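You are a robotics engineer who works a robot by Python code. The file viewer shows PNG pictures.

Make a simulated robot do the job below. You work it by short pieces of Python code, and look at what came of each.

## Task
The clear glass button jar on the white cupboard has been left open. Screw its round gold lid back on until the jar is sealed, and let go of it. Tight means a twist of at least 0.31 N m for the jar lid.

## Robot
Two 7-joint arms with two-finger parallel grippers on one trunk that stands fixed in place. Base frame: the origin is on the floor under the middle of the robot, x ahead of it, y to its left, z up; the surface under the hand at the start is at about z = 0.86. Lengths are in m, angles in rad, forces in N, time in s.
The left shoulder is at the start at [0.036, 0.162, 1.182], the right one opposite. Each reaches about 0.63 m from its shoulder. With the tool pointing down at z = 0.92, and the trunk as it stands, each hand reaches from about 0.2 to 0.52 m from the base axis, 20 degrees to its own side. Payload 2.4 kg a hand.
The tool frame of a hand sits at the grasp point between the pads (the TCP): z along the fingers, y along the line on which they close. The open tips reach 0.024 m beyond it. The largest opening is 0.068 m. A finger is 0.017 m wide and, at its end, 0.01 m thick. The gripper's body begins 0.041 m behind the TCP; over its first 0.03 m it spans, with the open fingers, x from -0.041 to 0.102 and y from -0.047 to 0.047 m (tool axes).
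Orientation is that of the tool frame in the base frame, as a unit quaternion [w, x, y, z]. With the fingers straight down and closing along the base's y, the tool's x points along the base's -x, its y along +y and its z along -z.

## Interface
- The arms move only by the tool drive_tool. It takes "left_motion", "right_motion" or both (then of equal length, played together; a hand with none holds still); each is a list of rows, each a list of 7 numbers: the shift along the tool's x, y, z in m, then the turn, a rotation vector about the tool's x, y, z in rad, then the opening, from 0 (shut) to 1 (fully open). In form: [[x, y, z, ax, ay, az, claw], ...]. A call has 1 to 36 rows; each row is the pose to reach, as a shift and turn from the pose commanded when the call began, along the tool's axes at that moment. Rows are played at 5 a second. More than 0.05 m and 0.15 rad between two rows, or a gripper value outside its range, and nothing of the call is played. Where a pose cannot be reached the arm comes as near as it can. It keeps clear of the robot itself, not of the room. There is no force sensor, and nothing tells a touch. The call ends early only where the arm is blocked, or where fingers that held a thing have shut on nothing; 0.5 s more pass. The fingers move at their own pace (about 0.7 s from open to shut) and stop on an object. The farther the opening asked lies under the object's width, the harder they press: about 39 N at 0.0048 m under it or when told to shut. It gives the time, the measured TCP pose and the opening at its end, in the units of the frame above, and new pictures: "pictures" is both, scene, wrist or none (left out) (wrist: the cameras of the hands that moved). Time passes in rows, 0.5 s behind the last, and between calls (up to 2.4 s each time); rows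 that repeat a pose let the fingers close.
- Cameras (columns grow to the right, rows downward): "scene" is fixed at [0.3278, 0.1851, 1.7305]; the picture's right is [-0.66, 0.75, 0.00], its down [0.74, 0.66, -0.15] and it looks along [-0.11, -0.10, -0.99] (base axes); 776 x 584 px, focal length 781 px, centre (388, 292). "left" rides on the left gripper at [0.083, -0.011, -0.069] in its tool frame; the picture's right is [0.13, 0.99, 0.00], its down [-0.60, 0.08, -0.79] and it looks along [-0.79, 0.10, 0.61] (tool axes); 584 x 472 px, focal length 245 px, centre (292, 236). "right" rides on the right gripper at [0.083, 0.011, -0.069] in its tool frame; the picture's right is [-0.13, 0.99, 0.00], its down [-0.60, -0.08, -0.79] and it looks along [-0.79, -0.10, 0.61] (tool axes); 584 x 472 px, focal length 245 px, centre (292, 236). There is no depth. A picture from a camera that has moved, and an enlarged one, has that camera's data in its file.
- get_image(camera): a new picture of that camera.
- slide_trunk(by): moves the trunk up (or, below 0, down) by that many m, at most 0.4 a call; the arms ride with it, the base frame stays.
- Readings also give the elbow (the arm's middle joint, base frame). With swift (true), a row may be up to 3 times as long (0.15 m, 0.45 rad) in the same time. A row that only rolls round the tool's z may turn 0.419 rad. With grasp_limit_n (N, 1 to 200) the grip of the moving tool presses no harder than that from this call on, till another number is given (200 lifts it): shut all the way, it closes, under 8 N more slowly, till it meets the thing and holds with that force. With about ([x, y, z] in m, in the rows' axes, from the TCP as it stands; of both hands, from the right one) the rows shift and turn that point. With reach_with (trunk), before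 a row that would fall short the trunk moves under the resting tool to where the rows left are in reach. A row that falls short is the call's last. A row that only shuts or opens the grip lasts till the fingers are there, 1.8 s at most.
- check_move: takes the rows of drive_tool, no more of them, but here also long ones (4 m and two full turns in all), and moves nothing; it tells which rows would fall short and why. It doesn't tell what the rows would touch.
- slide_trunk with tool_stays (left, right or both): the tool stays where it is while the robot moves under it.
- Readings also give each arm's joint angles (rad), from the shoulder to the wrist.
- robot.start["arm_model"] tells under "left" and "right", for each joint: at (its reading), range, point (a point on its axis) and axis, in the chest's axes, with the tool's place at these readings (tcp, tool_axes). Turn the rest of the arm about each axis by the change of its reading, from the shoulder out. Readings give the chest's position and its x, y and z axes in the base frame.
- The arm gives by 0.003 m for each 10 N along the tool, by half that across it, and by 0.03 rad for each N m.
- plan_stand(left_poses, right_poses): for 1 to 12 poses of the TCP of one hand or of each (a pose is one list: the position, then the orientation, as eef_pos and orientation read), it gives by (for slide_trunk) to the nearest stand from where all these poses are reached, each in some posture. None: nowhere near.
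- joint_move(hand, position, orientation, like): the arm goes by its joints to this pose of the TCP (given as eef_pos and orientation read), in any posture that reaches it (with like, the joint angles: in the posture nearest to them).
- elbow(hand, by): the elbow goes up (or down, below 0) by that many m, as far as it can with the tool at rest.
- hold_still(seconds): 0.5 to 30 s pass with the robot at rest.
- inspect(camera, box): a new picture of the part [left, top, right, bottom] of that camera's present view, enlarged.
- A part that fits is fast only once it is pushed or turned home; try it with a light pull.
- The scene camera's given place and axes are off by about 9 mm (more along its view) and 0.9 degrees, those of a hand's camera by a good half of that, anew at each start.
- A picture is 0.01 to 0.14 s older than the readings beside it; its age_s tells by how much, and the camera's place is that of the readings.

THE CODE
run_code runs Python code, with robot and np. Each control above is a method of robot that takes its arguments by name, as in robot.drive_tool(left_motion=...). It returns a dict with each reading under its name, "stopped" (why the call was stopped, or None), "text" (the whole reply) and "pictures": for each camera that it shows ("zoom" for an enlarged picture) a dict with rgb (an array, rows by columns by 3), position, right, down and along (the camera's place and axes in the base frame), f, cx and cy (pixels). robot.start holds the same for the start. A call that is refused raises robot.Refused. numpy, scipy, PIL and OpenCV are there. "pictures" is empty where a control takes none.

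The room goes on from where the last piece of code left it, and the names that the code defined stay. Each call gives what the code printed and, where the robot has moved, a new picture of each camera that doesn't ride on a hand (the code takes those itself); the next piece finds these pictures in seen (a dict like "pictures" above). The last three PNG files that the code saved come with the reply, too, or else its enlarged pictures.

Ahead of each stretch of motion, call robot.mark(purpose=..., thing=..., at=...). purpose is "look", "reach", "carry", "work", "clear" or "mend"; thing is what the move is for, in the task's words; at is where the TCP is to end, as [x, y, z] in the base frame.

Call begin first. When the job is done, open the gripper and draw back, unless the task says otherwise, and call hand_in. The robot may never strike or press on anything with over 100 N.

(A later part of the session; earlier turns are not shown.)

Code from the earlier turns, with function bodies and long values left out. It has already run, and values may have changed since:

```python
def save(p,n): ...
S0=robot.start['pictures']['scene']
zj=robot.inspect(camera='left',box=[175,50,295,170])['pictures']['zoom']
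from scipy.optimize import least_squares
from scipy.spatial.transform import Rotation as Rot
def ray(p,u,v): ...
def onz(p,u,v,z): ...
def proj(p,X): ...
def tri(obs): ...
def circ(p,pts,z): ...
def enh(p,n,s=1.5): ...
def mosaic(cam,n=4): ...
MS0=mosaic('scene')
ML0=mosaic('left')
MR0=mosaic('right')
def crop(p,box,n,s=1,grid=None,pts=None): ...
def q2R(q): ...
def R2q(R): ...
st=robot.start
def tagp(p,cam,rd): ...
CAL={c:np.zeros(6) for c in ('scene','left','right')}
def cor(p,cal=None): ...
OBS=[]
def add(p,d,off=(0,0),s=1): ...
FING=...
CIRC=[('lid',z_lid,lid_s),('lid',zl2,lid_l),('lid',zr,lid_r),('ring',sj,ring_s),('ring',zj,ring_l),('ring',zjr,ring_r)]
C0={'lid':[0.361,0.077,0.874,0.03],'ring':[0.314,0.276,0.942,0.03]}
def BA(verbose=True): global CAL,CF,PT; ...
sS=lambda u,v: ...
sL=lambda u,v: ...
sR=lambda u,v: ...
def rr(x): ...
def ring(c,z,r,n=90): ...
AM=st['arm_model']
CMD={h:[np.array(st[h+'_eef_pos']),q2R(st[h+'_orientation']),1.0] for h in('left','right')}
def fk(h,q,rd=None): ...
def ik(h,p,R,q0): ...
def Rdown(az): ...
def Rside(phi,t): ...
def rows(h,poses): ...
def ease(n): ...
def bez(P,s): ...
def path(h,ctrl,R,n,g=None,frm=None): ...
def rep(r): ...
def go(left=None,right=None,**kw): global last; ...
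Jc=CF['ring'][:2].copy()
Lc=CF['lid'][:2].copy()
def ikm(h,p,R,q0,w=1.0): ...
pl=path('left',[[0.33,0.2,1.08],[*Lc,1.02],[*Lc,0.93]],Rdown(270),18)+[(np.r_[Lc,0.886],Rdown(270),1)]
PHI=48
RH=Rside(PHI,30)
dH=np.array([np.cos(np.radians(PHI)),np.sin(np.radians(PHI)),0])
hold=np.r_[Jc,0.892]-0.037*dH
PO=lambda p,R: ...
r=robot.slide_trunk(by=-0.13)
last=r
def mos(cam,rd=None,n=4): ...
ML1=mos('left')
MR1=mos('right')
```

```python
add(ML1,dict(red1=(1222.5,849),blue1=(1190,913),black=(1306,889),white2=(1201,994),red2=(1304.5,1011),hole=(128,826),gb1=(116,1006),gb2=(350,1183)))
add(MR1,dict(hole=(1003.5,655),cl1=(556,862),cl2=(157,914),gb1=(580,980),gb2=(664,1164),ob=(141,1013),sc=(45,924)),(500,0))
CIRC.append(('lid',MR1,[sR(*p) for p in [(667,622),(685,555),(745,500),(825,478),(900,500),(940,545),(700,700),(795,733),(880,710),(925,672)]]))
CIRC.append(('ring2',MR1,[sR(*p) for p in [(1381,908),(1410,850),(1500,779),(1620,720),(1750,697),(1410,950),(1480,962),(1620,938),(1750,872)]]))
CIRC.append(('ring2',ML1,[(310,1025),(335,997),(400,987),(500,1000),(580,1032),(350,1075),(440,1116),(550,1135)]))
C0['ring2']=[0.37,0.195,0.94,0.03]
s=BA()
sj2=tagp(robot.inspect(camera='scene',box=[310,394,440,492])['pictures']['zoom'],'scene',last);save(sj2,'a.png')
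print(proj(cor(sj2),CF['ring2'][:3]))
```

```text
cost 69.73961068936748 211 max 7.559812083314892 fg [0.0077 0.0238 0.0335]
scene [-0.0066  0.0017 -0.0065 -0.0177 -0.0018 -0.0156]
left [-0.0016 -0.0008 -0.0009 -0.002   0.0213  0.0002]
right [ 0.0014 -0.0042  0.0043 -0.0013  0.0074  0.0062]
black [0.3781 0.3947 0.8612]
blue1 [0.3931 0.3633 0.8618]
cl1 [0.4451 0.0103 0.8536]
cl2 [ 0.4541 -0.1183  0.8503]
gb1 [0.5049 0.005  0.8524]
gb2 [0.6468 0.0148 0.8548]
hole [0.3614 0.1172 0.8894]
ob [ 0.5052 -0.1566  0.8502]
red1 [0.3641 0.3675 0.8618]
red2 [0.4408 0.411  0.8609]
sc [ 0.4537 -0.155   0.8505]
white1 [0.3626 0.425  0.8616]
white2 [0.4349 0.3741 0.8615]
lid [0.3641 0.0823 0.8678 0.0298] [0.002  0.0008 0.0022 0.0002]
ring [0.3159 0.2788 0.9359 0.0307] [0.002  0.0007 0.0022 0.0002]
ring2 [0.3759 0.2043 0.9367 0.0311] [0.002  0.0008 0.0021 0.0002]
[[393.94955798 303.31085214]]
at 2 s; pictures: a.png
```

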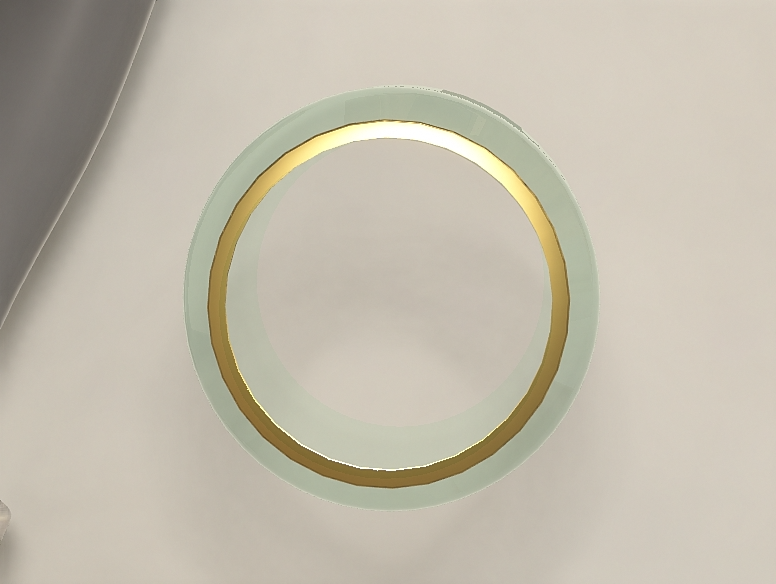

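```python
i=0
for k,p,u,v in OBS:
    if k in PT:
        if np.abs(s.fun[i:i+2]).max()>1: print(k,p['cam'],p['position'][2],s.fun[i:i+2].round(1))
        i+=2
print(s.fun[i:i+16].round(1));i+=16
for k,p,pts in CIRC: print(k,p['cam'],s.fun[i:i+len(pts)].round(1));i+=len(pts)
for p in (ML0,ML1,MR0,MR1):
    print(p['cam'],p['position'],p['right'],p['along'],(p['tR'].T@(p['position']-p['tp'])).round(4),(p['tR'].T@p['along']).round(4),(p['tR'].T@p['right']).round(4))
```

```text
red1 left 1.1754 [-1.2  0.4]
black left 1.1754 [-1.4  0. ]
cl1 left 1.1754 [ 1.1 -1.4]
gb1 left 1.1754 [ 0.4 -2.4]
hole right 1.1801 [2.5 0.3]
cl1 right 1.1801 [1.9 0.2]
cl2 right 1.1801 [2.5 0.2]
gb1 right 1.1801 [ 1.6 -1.4]
gb2 right 1.1801 [ 1.2 -1.3]
ob right 1.1801 [ 1.4 -1.3]
sc right 1.1801 [2.9 0.2]
cl1 scene 1.7305 [ 0. -1.]
red1 left 1.0455 [ 1.2 -0.2]
blue1 left 1.0455 [1.1 0.6]
hole right 1.0508 [-1.2  0.3]
cl1 right 1.0508 [-1.2  1.1]
cl2 right 1.0508 [-2.  -0.2]
gb1 right 1.0508 [-1.8  0.6]
gb2 right 1.0508 [-1.8  0.5]
ob right 1.0508 [-7.6  0.4]
sc right 1.0508 [-1.5 -0.3]
[ 0.2 -0.2 -0.4 -0.9 -3.3  0.3 -2.4 -0.5 -0.   0.2 -0.1  0.4  3.4 -0.5  3.   0.7]
lid scene [ 0.4  0.8 -0.3  0.  -0.9 -0.2 -0.  -0.3 -0.2  0.3]
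lid left [ 0.2  0.8 -0.1 -0.5 -0.3 -0.5 -0.1 -0.7 -0.4  0.9  1.2]
lid right [ 1.4  3.   2.1  0.9 -0.6 -1.1 -0.4 -0.7 -0.1]
ring scene [-0.6  0.   0.  -0.2 -0.8  0.3 -0.3 -0.4]
ring left [ 0.3  0.   0.2  0.  -0.6 -0.2  0.9  1.   0.1 -1.3]
ring right [ 0.7  0.2 -0.1  0.1 -0.   0.2  0.3]
lid right [-1.7 -0.6 -0.   0.8  0.2 -0.3 -0.8 -0.2  0.8  1. ]
ring2 right [-0.1 -0.1 -0.4  0.8 -1.2 -0.1  0.4  2.8 -0.5]
ring2 left [ 0.6  0.5  0.2  0.5 -0.9 -0.5 -0.6  0.1]
left [0.1731 0.3225 1.1754] [-0.1304  0.9915 -0.0011] [ 0.7863  0.1027 -0.6093] [ 0.0831 -0.011  -0.0692] [-0.7863  0.1015  0.6095] [0.1304 0.9915 0.0031]
left [0.1725 0.3225 1.0455] [-0.1323  0.9912 -0.0017] [ 0.7862  0.1039 -0.6091] [ 0.084  -0.0126 -0.068 ] [-0.7864  0.1023  0.6091] [0.1303 0.9915 0.0017]
right [0.2395 0.0635 1.1801] [0.1307 0.9914 0.0011] [ 0.7858 -0.1029 -0.6099] [ 0.0828  0.0089 -0.07  ] [-0.7856 -0.1057  0.6097] [-0.1327  0.9911  0.0009]
right [0.2395 0.066  1.0508] [0.1279 0.9917 0.0014] [ 0.7853 -0.1004 -0.6109] [ 0.0827  0.0103 -0.07  ] [-0.7851 -0.1032  0.6107] [-0.1299  0.9914  0.0006]
at 2 s; pictures: none, as the robot has not moved
```

```python
OBS=[o for o in OBS if not(o[0]=='ob' and o[1] is MR1)]
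CIRC.append(('ring2',sj2,[(208,304),(389,120),(570,304),(389,488),(261,174),(517,175),(261,434),(517,434)]))
def nomcam(h):
    sg=1 if h=='left' else -1
    al=np.array([-0.786,sg*0.1032,0.6096]);al/=np.linalg.norm(al);ri=np.array([sg*0.1302,0.9915,0]);ri-=al*(ri@al);ri/=np.linalg.norm(ri)
    return np.array([0.0831,-sg*0.0109,-0.0692]),np.c_[ri,np.cross(al,ri),al]
NOM={h:nomcam(h) for h in('left','right')}
def skey(p): return (p['cam'],tuple(p['tp']))
def toolpose(p):
    if 'Tp' not in p:
        c,M=NOM[p['cam']];R2=np.c_[p['right'],p['down'],p['along']]@M.T
        R=Rot.from_matrix([R2,p['tR']]).mean().as_matrix();p['TR']=R;p['Tp']=(p['tp']+p['position']-R@c)/2
    return p['Tp'],p['TR']
def camtool(p,cal=None):
    k=(cal or CAL)[p['cam']];c,M=NOM[p['cam']];q=dict(p);q['position']=c+M@k[:3];q['right'],q['down'],q['along']=(M@Rot.from_rotvec(k[3:]).as_matrix()).T;return q
def cor(p,cal=None):
    cal=cal or CAL
    if p['cam']=='scene':
        c=cal['scene'];M=np.c_[p['right'],p['down'],p['along']];q=dict(p);q['position']=p['position']+M@c[:3];q['right'],q['down'],q['along']=(M@Rot.from_rotvec(c[3:]).as_matrix()).T;return q
    t,R=toolpose(p);e=cal.get(skey(p),np.zeros(6));t=t+e[:3];R=Rot.from_rotvec(e[3:]).as_matrix()@R
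    q=camtool(p,cal);q['position']=t+R@q['position']
    for k in('right','down','along'): q[k]=R@q[k]
    return q
def BA(verbose=True):
    global CAL,PT,CF
    names=sorted({o[0] for o in OBS if sum(x[0]==o[0] for x in OBS)>1});cn=sorted({c[0] for c in CIRC})
    keys=['scene','left','right']+sorted({skey(o[1]) for o in OBS+CIRC if o[1]['cam']!='scene'})
    X0=[tri([(cor(p),u,v) for k,p,u,v in OBS if k==n])[0] for n in names];m=6*len(keys)
    x0=np.r_[np.zeros(m),0.0075,0.024,0.034,np.ravel(X0),np.ravel([C0[c] for c in cn])]
    def un(x):
        n=m+3+3*len(names)
        return dict(zip(keys,x[:m].reshape(-1,6))),x[m:m+3],dict(zip(names,x[m+3:n].reshape(-1,3))),dict(zip(cn,x[n:].reshape(-1,4)))
    lab=[]
    def res(x):
        cal,fg,P,C=un(x);r=[];cache={};lab.clear()
        def cc(p):
            if id(p) not in cache: cache[id(p)]=cor(p,cal)
            return cache[id(p)]
        for k,p,u,v in OBS:
            if k in P:
                s=(0.0015 if p['cam']!='scene' else 0.0006)*p['f']
                r+=list((proj(cc(p),P[k])[0]-[u,v])/s);lab.extend([(k,p['cam'],p['position'][2])]*2)
        for p,sx,sy,u,v in FING:
            r+=list((proj(camtool(p,cal),np.array([sx*fg[0],sy*fg[2],fg[1]]))[0]-[u,v])/3);lab.extend([('fing',p['cam'])]*2)
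        for k,p,pts in CIRC:
            c=C[k];r+=[(np.linalg.norm(onz(cc(p),u,v,c[2])[:2]-c[:2])-c[3])/0.0006 for u,v in pts];lab.extend([(k,p['cam'],uv) for uv in pts])
        r+=list(cal['scene']/[.006,.006,.012,.01,.01,.01])
        for h in('left','right'): r+=list(cal[h]/[.003,.003,.005,.006,.006,.006])
        for k in keys[3:]: r+=list(cal[k]/[.0007,.0007,.0007,.002,.002,.002])
        r+=list((fg-[0.0075,0.024,0.034])/[.002,.0007,.0005])
        return np.array(r)
    s=least_squares(res,x0,loss='soft_l1',x_scale=0.001,max_nfev=40)
    CAL,fg,PT,CF=un(s.x);sd=np.sqrt(np.diag(np.linalg.inv(s.jac.T@s.jac)))
    print('cost',s.cost,len(s.fun),'max',np.abs(s.fun).max(),'fg',fg.round(4))
    print([(l,round(float(e),1)) for l,e in zip(lab,s.fun) if abs(e)>1.8])
    for k in CAL: print(k if isinstance(k,str) else k[0],CAL[k].round(4))
    if verbose:
        for k in PT: print(k,PT[k].round(4))
    for k in CF: print(k,CF[k].round(4),un(sd)[3][k].round(4))
    return s
s=BA()
```

```text
cost 24.911993491790334 241 max 1.7222717700405659 fg [0.0078 0.0239 0.0341]
[]
scene [-0.0013  0.0056 -0.0085 -0.0089 -0.0066 -0.0046]
left [-0.0006 -0.0007 -0.0007  0.0005  0.0058  0.0002]
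right [ 0.002  -0.0022  0.      0.0015 -0.0086  0.0029]
left [ 0.0003  0.0003  0.0001  0.0008 -0.0003  0.0007]
left [-0.0003 -0.0002  0.0004 -0.0004  0.0004 -0.0003]
right [-0.0007 -0.0008 -0.0001 -0.0011 -0.0002 -0.0007]
right [ 0.0005  0.0007 -0.0004  0.0007  0.0003  0.0001]
black [0.3778 0.3914 0.8622]
blue1 [0.3923 0.3599 0.8629]
cl1 [0.4411 0.0066 0.8568]
cl2 [ 0.4483 -0.1218  0.8558]
gb1 [0.5006 0.0008 0.8558]
gb2 [0.6423 0.0092 0.8579]
hole [0.3588 0.1147 0.8916]
ob [ 0.4985 -0.1598  0.8577]
red1 [0.3634 0.3644 0.8631]
red2 [0.44   0.4066 0.8617]
sc [ 0.4474 -0.1585  0.8566]
white1 [0.3626 0.4214 0.8627]
white2 [0.4337 0.37   0.8626]
lid [0.3608 0.0797 0.8703 0.0298] [0.0017 0.001  0.002  0.0002]
ring [0.3146 0.2771 0.938  0.0306] [0.0015 0.0007 0.0018 0.0002]
ring2 [0.3744 0.2016 0.9383 0.0307] [0.0016 0.0008 0.0017 0.0002]
at 2 s; pictures: none, as the robot has not moved
```

```python
Jc=CF['ring2'][:2].copy();Lc=CF['lid'][:2].copy()
for phi in (20,25,30,35,40,45):
    for t in (24,28,32):
        d=np.array([np.cos(np.radians(phi)),np.sin(np.radians(phi)),0]);o=[]
        for back in (0.037,0.06):
            q,e,m=ikm('right',np.r_[Jc,0.917]-back*d,Rside(phi,t),[1.7,-0.3,-1.85,1.8,-2.6,1.4,-1.35]);o.append((round(e,2),round(m,2)))
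        print(phi,t,[(float(a),float(b)) for a,b in o],q.round(2))
gl=tagp(robot.inspect(camera='scene',box=[500,400,640,510])['pictures']['zoom'],'scene',last)
gr=tagp(robot.inspect(camera='scene',box=[220,260,350,358])['pictures']['zoom'],'scene',last)
def tl(h,P): 
    t,R=toolpose(ML1 if h=='left' else MR1);return t+np.array(P)@R.T
ys=np.linspace(-0.02,0.02,11)
MM=[[-0.041,y,z] for z in(-0.041,-0.071) for y in(-0.02,0,0.02)]+[[x,y,0.024] for x in(-.008,.008) for y in(-.044,.044)]+[[x,y,-0.041] for x in(-.008,.008) for y in(-.047,.047)]
crop(gl,(0,0,776,584),'a.png',2,pts=proj(cor(gl),tl('left',MM)));crop(gr,(0,0,776,584),'b.png',2,pts=proj(cor(gr),tl('right',MM)))
print(proj(cor(gl),tl('left',MM))*2)
crop(MR1,(0,0,2336,1888),'c.png',0.5)
```

```text
20 24 [(0.0, 0.06), (0.0, 0.05)] [ 1.78 -0.35 -1.89  1.82 -2.68  1.63 -1.16]
20 28 [(0.0, 0.08), (0.0, 0.08)] [ 1.75 -0.32 -1.83  1.81 -2.64  1.63 -1.24]
20 32 [(0.0, 0.1), (0.0, 0.1)] [ 1.71 -0.3  -1.76  1.79 -2.6   1.62 -1.32]
25 24 [(0.0, 0.1), (0.0, 0.1)] [ 1.86 -0.3  -1.93  1.89 -2.69  1.53 -1.12]
25 28 [(0.0, 0.13), (0.0, 0.13)] [ 1.81 -0.27 -1.87  1.88 -2.64  1.52 -1.21]
25 32 [(0.0, 0.15), (0.0, 0.16)] [ 1.76 -0.24 -1.8   1.86 -2.6   1.52 -1.32]
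30 24 [(0.0, 0.14), (0.0, 0.14)] [ 1.94 -0.26 -1.99  1.95 -2.7   1.41 -1.06]
30 28 [(0.0, 0.17), (0.0, 0.18)] [ 1.89 -0.22 -1.92  1.94 -2.65  1.4  -1.18]
30 32 [(0.0, 0.2), (0.0, 0.21)] [ 1.83 -0.19 -1.84  1.92 -2.59  1.4  -1.3 ]
35 24 [(0.0, 0.12), (0.0, 0.12)] [ 2.03 -0.23 -2.06  2.   -2.74  1.28 -0.99]
35 28 [(0.0, 0.2), (0.0, 0.19)] [ 1.98 -0.18 -1.99  1.99 -2.67  1.26 -1.13]
35 32 [(0.0, 0.25), (0.0, 0.26)] [ 1.91 -0.14 -1.9   1.97 -2.6   1.26 -1.27]
40 24 [(0.0, 0.06), (0.0, 0.05)] [ 2.09 -0.19 -2.12  2.03 -2.81  1.16 -0.95]
40 28 [(0.0, 0.15), (0.0, 0.14)] [ 2.04 -0.14 -2.04  2.02 -2.72  1.13 -1.1 ]
40 32 [(0.0, 0.25), (0.0, 0.24)] [ 1.98 -0.1  -1.96  2.   -2.63  1.12 -1.25]
45 24 [(0.53, 0.0), (1.07, 0.0)] [ 2.07 -0.12 -2.11  2.05 -2.86  1.06 -1.02]
45 28 [(0.0, 0.1), (0.0, 0.07)] [ 1.95 -0.03 -2.    2.04 -2.79  1.06 -1.24]
45 32 [(0.0, 0.22), (0.0, 0.19)] [ 1.95 -0.02 -1.96  2.01 -2.67  1.03 -1.35]
[[ 285.41570456  739.62237694]
 [ 465.6794324   900.90026709]
 [ 646.97110316 1063.09783456]
 [ 347.09088387  769.51656057]
 [ 535.50109009  938.00785663]
 [ 725.03329824 1107.50253549]
 [ 202.42593547  238.34995658]
 [ 928.94127389  883.44734631]
 [ 313.66191038  109.1038838 ]
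 [1039.87353302  751.32110835]
 [ 295.09784435  230.72534576]
 [1143.98522608  983.27738401]
 [ 416.12652061   89.86697418]
 [1264.61772101  838.75375818]]
at 2 s; pictures: a.png, b.png, c.png
```

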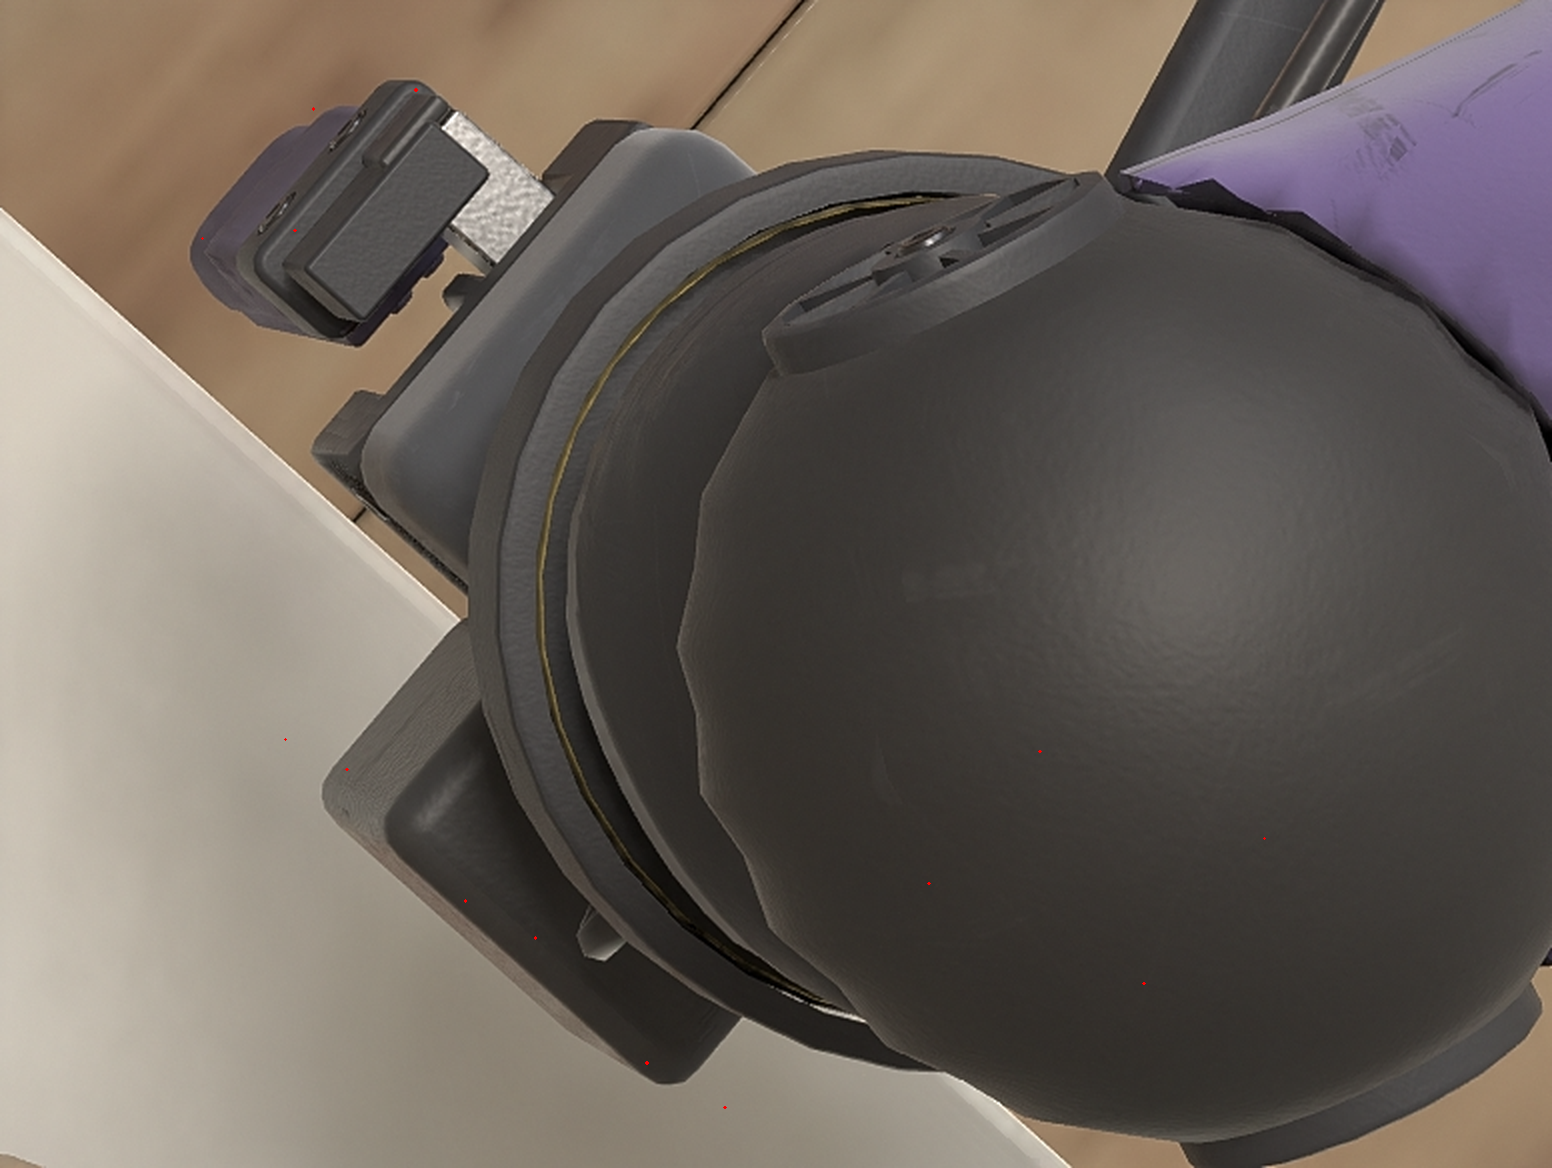

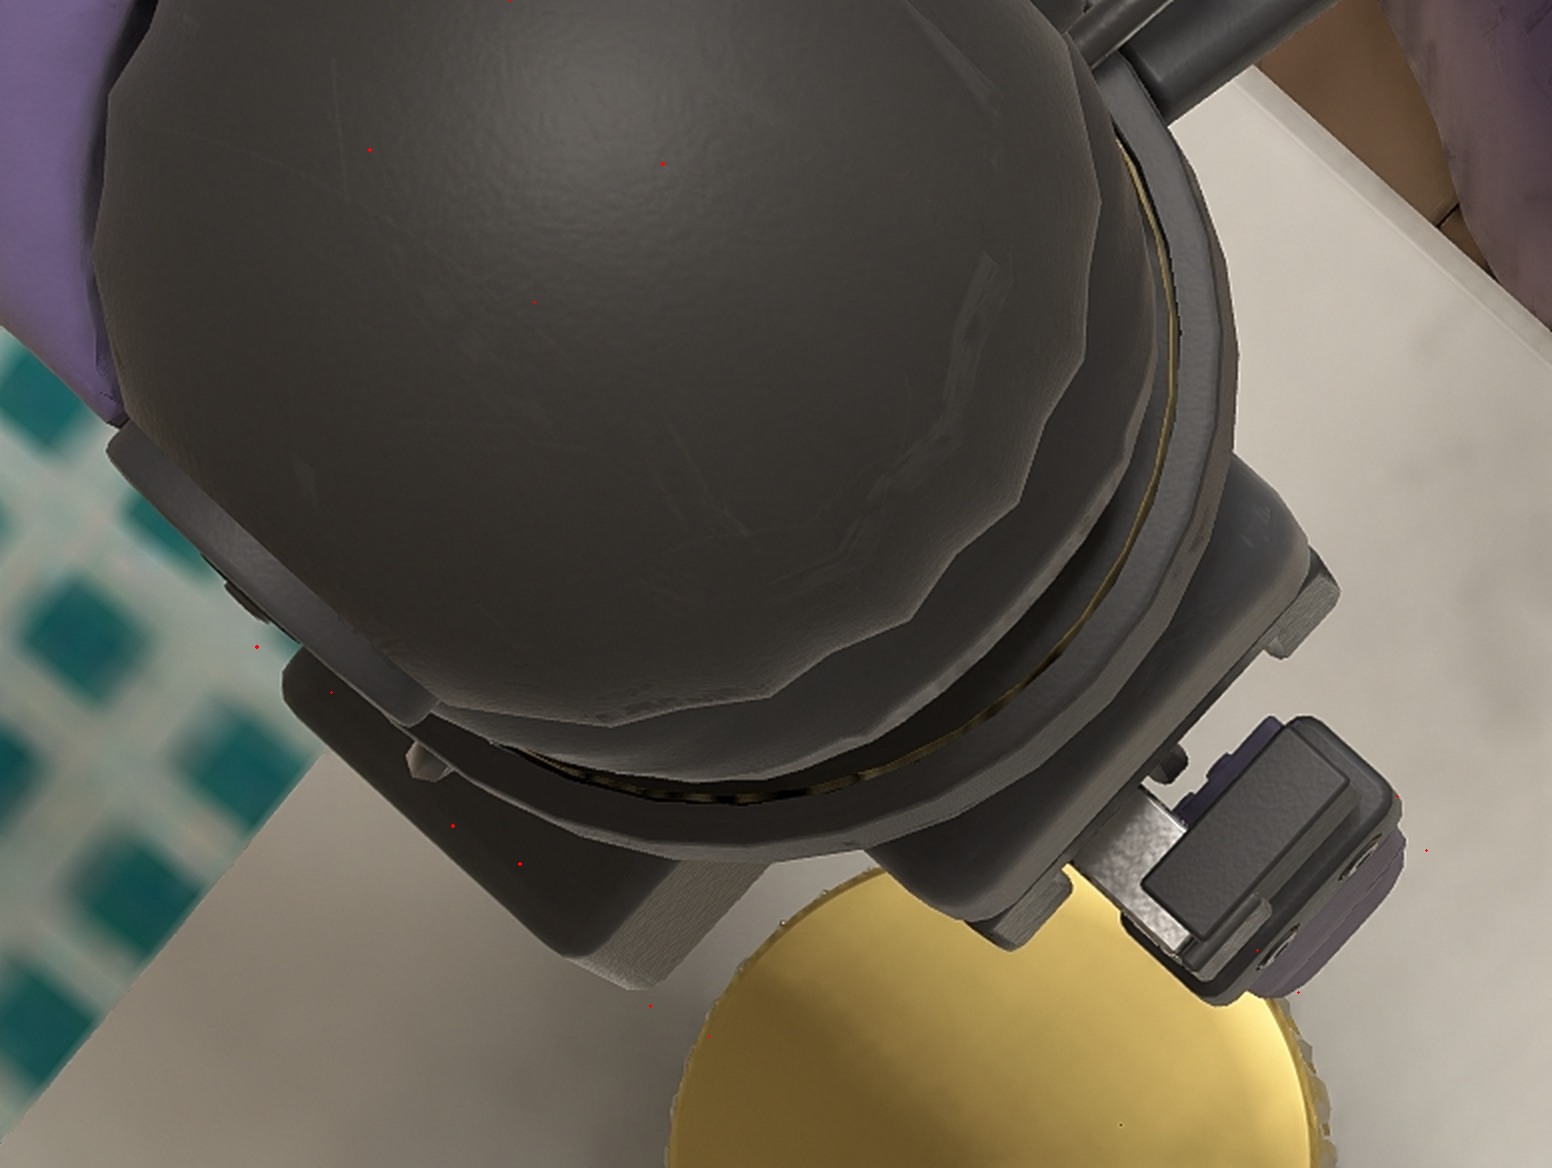

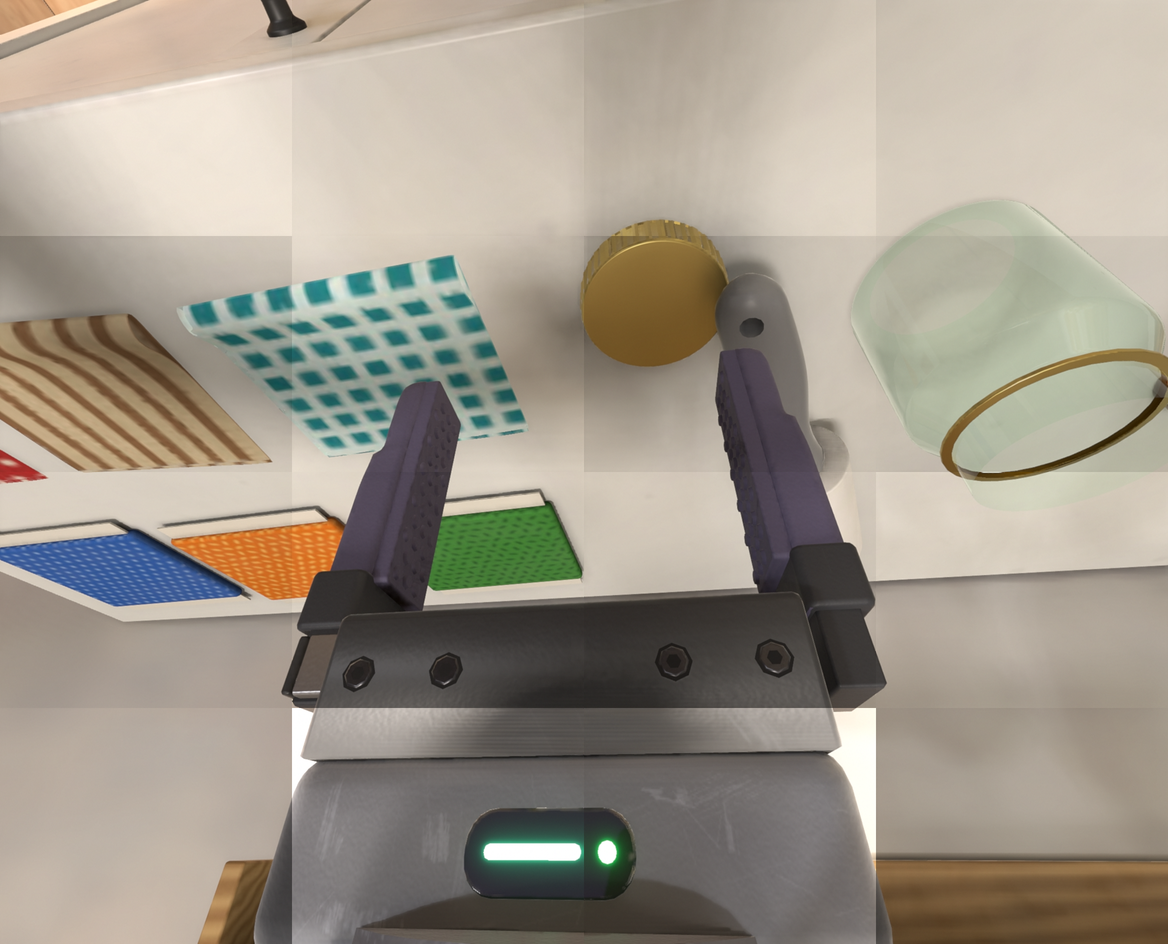

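```python
nk=[(cor(MR1),[sR(*p) for p in [(1450,1000),(1530,1022),(1700,995),(1830,942)]],Jc),(cor(ML1),[(288,1100),(340,1150),(440,1185)],Jc),(cor(zj),[(u/2,v/2) for u,v in [(280,660),(330,790),(450,880),(560,903),(680,860),(720,805)]],CF['ring'][:2])]
for zz in (0.945,0.948,0.951,0.954): print(zz,[[round(float(np.linalg.norm(onz(p,u,v,zz)[:2]-c)),4) for u,v in pts] for p,pts,c in nk])
for zz in (0.857,0.86): print('edge',onz(cor(ML1),584,408,zz).round(4),onz(cor(ML1),1168,480,zz).round(4),onz(cor(MR1),*sR(420,70),zz).round(4),onz(cor(S0),330,273,zz).round(4))
from scipy.spatial import cKDTree
def box(x,y,z,d=0.004):
    g=[np.linspace(a,b,max(2,int(abs(b-a)/d)+1)) for a,b in(x,y,z)];P=np.array(np.meshgrid(*g)).reshape(3,-1).T
    m=np.zeros(len(P),bool)
    for i,(a,b) in enumerate((x,y,z)): m|=(P[:,i]==a)|(P[:,i]==b)
    return P[m]
def gmodel(h,gap=0.068):
    w=gap/2;P=[]
    for s_ in(1,-1): P+=[box((-.0085,.0085),(s_*w,s_*(w+.01)),(0,.024)),box((-.01,.01),(s_*w,s_*(w+.013)),(-.05,0))]
    P+=[box((-.02,.02),(-.035,.035),(-.08,-.038)),box((-.043,-.02),(-.016,.016),(-.075,-.041)),box((-.034,.034),(-.034,.034),(-.2,-.09),.008)]
    c,M=NOM[h];P.append(c+box((-.012,.012),(-.012,.012),(-.018,0))@M.T)
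    P.append(np.linspace([0.03,0,-0.1],c+[0,0,-0.01],15));return np.vstack(P)
GM={h:gmodel(h) for h in NOM}
def dcyl(P,c,r,top):
    a=np.linalg.norm(P[:,:2]-c,axis=1)-r;b=P[:,2]-top;return np.where((a>0)&(b>0),np.hypot(a,b),np.maximum(a,b)).min()
def clear(h,p,R):
    P=p+GM[h]@R.T;a=0.268-P[:,0];b=P[:,2]-0.858
    dt=np.where((a>0)&(b>0),np.hypot(a,b),np.maximum(a,b)).min()
    dj=min(dcyl(P,Jc,0.036,0.925),dcyl(P,Jc,0.031,0.95))
    dr=cKDTree(P).query(np.linspace([0.359,0.115,0.882],[0.46,0.152,0.882],20))[0].min()-0.014
    return P,np.round([dt,dj,dr],3)
PHI=22;TILT=22;RH=Rside(PHI,TILT);dH=np.array([np.cos(np.radians(PHI)),np.sin(np.radians(PHI)),0])
hold=np.r_[Jc,0.916]-0.037*dH;pre=hold-0.025*dH+[0,0.008,0.003]
print('hold',hold,clear('right',hold,RH)[1])
for h,M_ in(('left',ML1),('right',MR1)): print(h,toolpose(M_)[0],toolpose(ML0 if h=='left' else MR0)[0])
CMD['left'][:2]=[(toolpose(ML1)[0]+toolpose(ML0)[0]-[0,0,.13])/2,Rdown(180)];CMD['right'][:2]=[(toolpose(MR1)[0]+toolpose(MR0)[0]-[0,0,.13])/2,Rdown(180)]
pr=path('right',[[0.30,0.10,0.975],pre-0.025*dH+[0,-0.005,0.015],pre],RH,14)
AZ=270
pl=path('left',[[0.29,0.33,1.05],[0.39,0.22,1.06],[Lc[0]+0.005,Lc[1]-0.01,1.04],[*Lc,0.925]],Rdown(AZ),22)
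pr=pr+[pr[-1]]*(len(pl)-len(pr))
for i,(a,b) in enumerate(zip(pl,pr)):
    A,ca=clear('left',*a[:2]);B,cb=clear('right',*b[:2]);print(i+1,a[0].round(3),ca,b[0].round(3),cb,cKDTree(A).query(B)[0].min().round(3))
print(robot.check_move(left_motion=rows('left',pl+[(np.r_[Lc,0.884],Rdown(AZ),1),(np.r_[Lc+[-0.011,-0.02],0.884],Rdown(AZ),1)]),right_motion=rows('right',pr+pr[-2:]))['text'])
for q0 in ([-0.8,2.4,1,1.8,1.8,-1.2,2.6],[1.9,0.6,-1.9,1.8,1.8,-1.2,2.6]):
    print(ikm('left',np.r_[Lc+[-0.011,-0.02],0.884],Rdown(AZ),q0))
```

```text
0.945 [[0.0341, 0.0432, 0.0501, 0.0502], [0.0397, 0.0513, 0.0557], [0.0307, 0.0336, 0.0345, 0.0341, 0.0313, 0.029]]
0.948 [[0.031, 0.0375, 0.0431, 0.0436], [0.0344, 0.0433, 0.0471], [0.0297, 0.0316, 0.0321, 0.0318, 0.0298, 0.0282]]
0.951 [[0.0288, 0.0321, 0.0361, 0.037], [0.0302, 0.0357, 0.0385], [0.0288, 0.0297, 0.0298, 0.0296, 0.0284, 0.0276]]
0.954 [[0.0278, 0.0272, 0.0291, 0.0307], [0.0276, 0.0284, 0.0298], [0.028, 0.0278, 0.0274, 0.0274, 0.0272, 0.0271]]
edge [0.2688 0.2273 0.857 ] [0.2676 0.3362 0.857 ] [0.268  0.0259 0.857 ] [0.2697 0.0349 0.857 ]
edge [0.2673 0.2288 0.86  ] [0.2661 0.3359 0.86  ] [0.2676 0.0266 0.86  ] [0.2699 0.0354 0.86  ]
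hold [0.3400666  0.18777625 0.916     ] [ 0.011 -0.     0.022]
left [0.25605194 0.33440822 0.97691155] [0.25620915 0.3335207  1.10621426]
right [0.32238623 0.05570172 0.98115992] [0.32244956 0.05383524 1.11048616]
1 [0.257 0.334 0.978] [0.096 0.108 0.197] [0.321 0.057 0.981] [0.098 0.079 0.067] 0.188
2 [0.259 0.333 0.983] [0.101 0.106 0.197] [0.319 0.063 0.98 ] [0.097 0.075 0.067] 0.181
3 [0.264 0.332 0.99 ] [0.108 0.102 0.196] [0.315 0.072 0.977] [0.093 0.067 0.067] 0.169
4 [0.27  0.328 0.999] [0.117 0.095 0.194] [0.311 0.084 0.974] [0.089 0.058 0.067] 0.153
5 [0.279 0.322 1.009] [0.127 0.087 0.19 ] [0.307 0.099 0.968] [0.083 0.048 0.067] 0.131
6 [0.29  0.312 1.018] [0.136 0.078 0.185] [0.304 0.115 0.961] [0.076 0.039 0.06 ] 0.106
7 [0.302 0.298 1.027] [0.145 0.069 0.176] [0.303 0.132 0.953] [0.068 0.032 0.049] 0.083
8 [0.315 0.28  1.033] [0.151 0.063 0.165] [0.302 0.148 0.945] [0.061 0.026 0.039] 0.059
9 [0.327 0.259 1.038] [0.156 0.064 0.152] [0.304 0.161 0.937] [0.055 0.022 0.031] 0.063
10 [0.339 0.234 1.04 ] [0.158 0.066 0.139] [0.306 0.172 0.931] [0.05  0.02  0.028] 0.068
11 [0.349 0.208 1.039] [0.157 0.065 0.127] [0.31  0.179 0.925] [0.047 0.019 0.027] 0.056
12 [0.356 0.182 1.035] [0.153 0.061 0.117] [0.313 0.184 0.922] [0.043 0.012 0.028] 0.043
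13 [0.361 0.157 1.028] [0.146 0.055 0.108] [0.316 0.186 0.92 ] [0.037 0.008 0.029] 0.035
14 [0.364 0.134 1.018] [0.136 0.051 0.098] [0.317 0.186 0.919] [0.034 0.007 0.029] 0.032
15 [0.365 0.115 1.006] [0.124 0.055 0.087] [0.317 0.186 0.919] [0.034 0.007 0.029] 0.036
16 [0.365 0.1   0.991] [0.109 0.064 0.075] [0.317 0.186 0.919] [0.034 0.007 0.029] 0.034
17 [0.364 0.089 0.976] [0.094 0.075 0.062] [0.317 0.186 0.919] [0.034 0.007 0.029] 0.032
18 [0.363 0.083 0.961] [0.079 0.069 0.051] [0.317 0.186 0.919] [0.034 0.007 0.029] 0.037
19 [0.362 0.08  0.947] [0.065 0.061 0.042] [0.317 0.186 0.919] [0.034 0.007 0.029] 0.039
20 [0.361 0.079 0.935] [0.053 0.055 0.035] [0.317 0.186 0.919] [0.034 0.007 0.029] 0.041
21 [0.361 0.079 0.928] [0.046 0.052 0.03 ] [0.317 0.186 0.919] [0.034 0.007 0.029] 0.041
22 [0.361 0.08  0.925] [0.043 0.051 0.028] [0.317 0.186 0.919] [0.034 0.007 0.029] 0.041
every row is in reach
(array([-1.15192   ,  2.56563   ,  1.22516019,  1.92846961,  1.72811756, -1.28333859,  2.86261537]), np.float64(2.1510006406502065), np.float64(2.220446049250313e-16))
(array([ 2.25652739,  0.37606711, -2.26970862,  1.87793348,  1.98552344, -1.01224993,  2.76859727]), np.float64(0.0008242165559901816), np.float64(0.23337273138369286))
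at 2 s; pictures: scene
```

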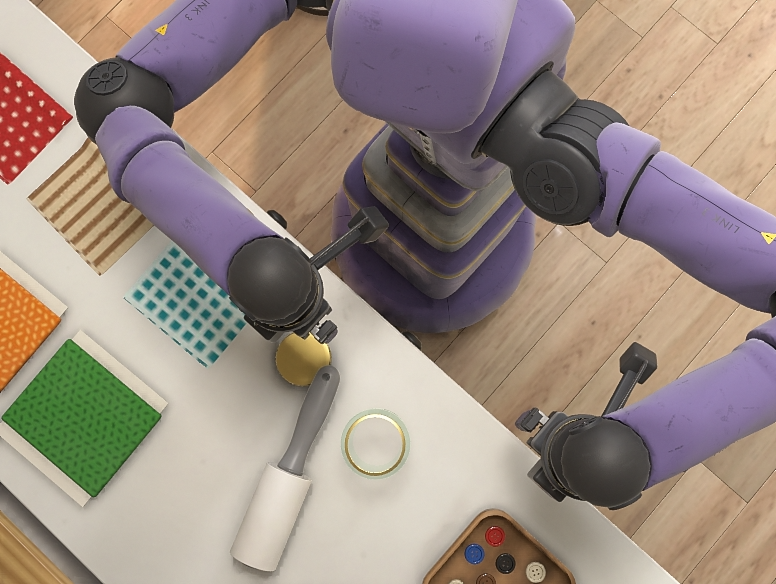

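```python
pre=hold-0.025*dH+[0,0.003,0.003]
pr=path('right',[[0.30,0.10,0.975],pre-0.025*dH+[0,-0.005,0.015],pre],RH,14)
pr=pr+[pr[-1]]*(len(pl)-len(pr))
c=robot.check_move(left_motion=rows('left',pl+[(np.r_[Lc,0.884],Rdown(AZ),1),(np.r_[Lc+[-0.011,-0.02],0.884],Rdown(AZ),1)]),right_motion=rows('right',pr+pr[-2:]))['text'];print(c)
assert c.startswith('every row')
robot.mark(purpose='reach',thing='gold lid',at=[*map(float,Lc),0.925])
r=go(left=pl,right=pr)
ML2=mos('left');MR2=mos('right')
crop(ML2,(300,0,2100,1400),'a.png');crop(MR2,(0,0,1900,1400),'b.png')
```

```text
every row is in reach
t 7.5 stopped None chest [0.0388, 0.0014, 1.0536]
left [0.3606 0.0789 0.9255] err mm [-0.2 -0.8  0.5] rot err(base) [-0.0028  0.     -0.0028] gap 0.0681 q [-1.047, 2.559, 1.264, 1.866, 1.854, -1.396, 2.779]
right [0.3157 0.181  0.9202] err mm [-1.2 -0.4  1.2] rot err(base) [0.0009 0.0019 0.0029] gap 0.0682 q [1.934, -0.382, -1.957, 1.888, -2.621, 1.597, -1.007]
at 8 s; pictures: scene, a.png, b.png
```

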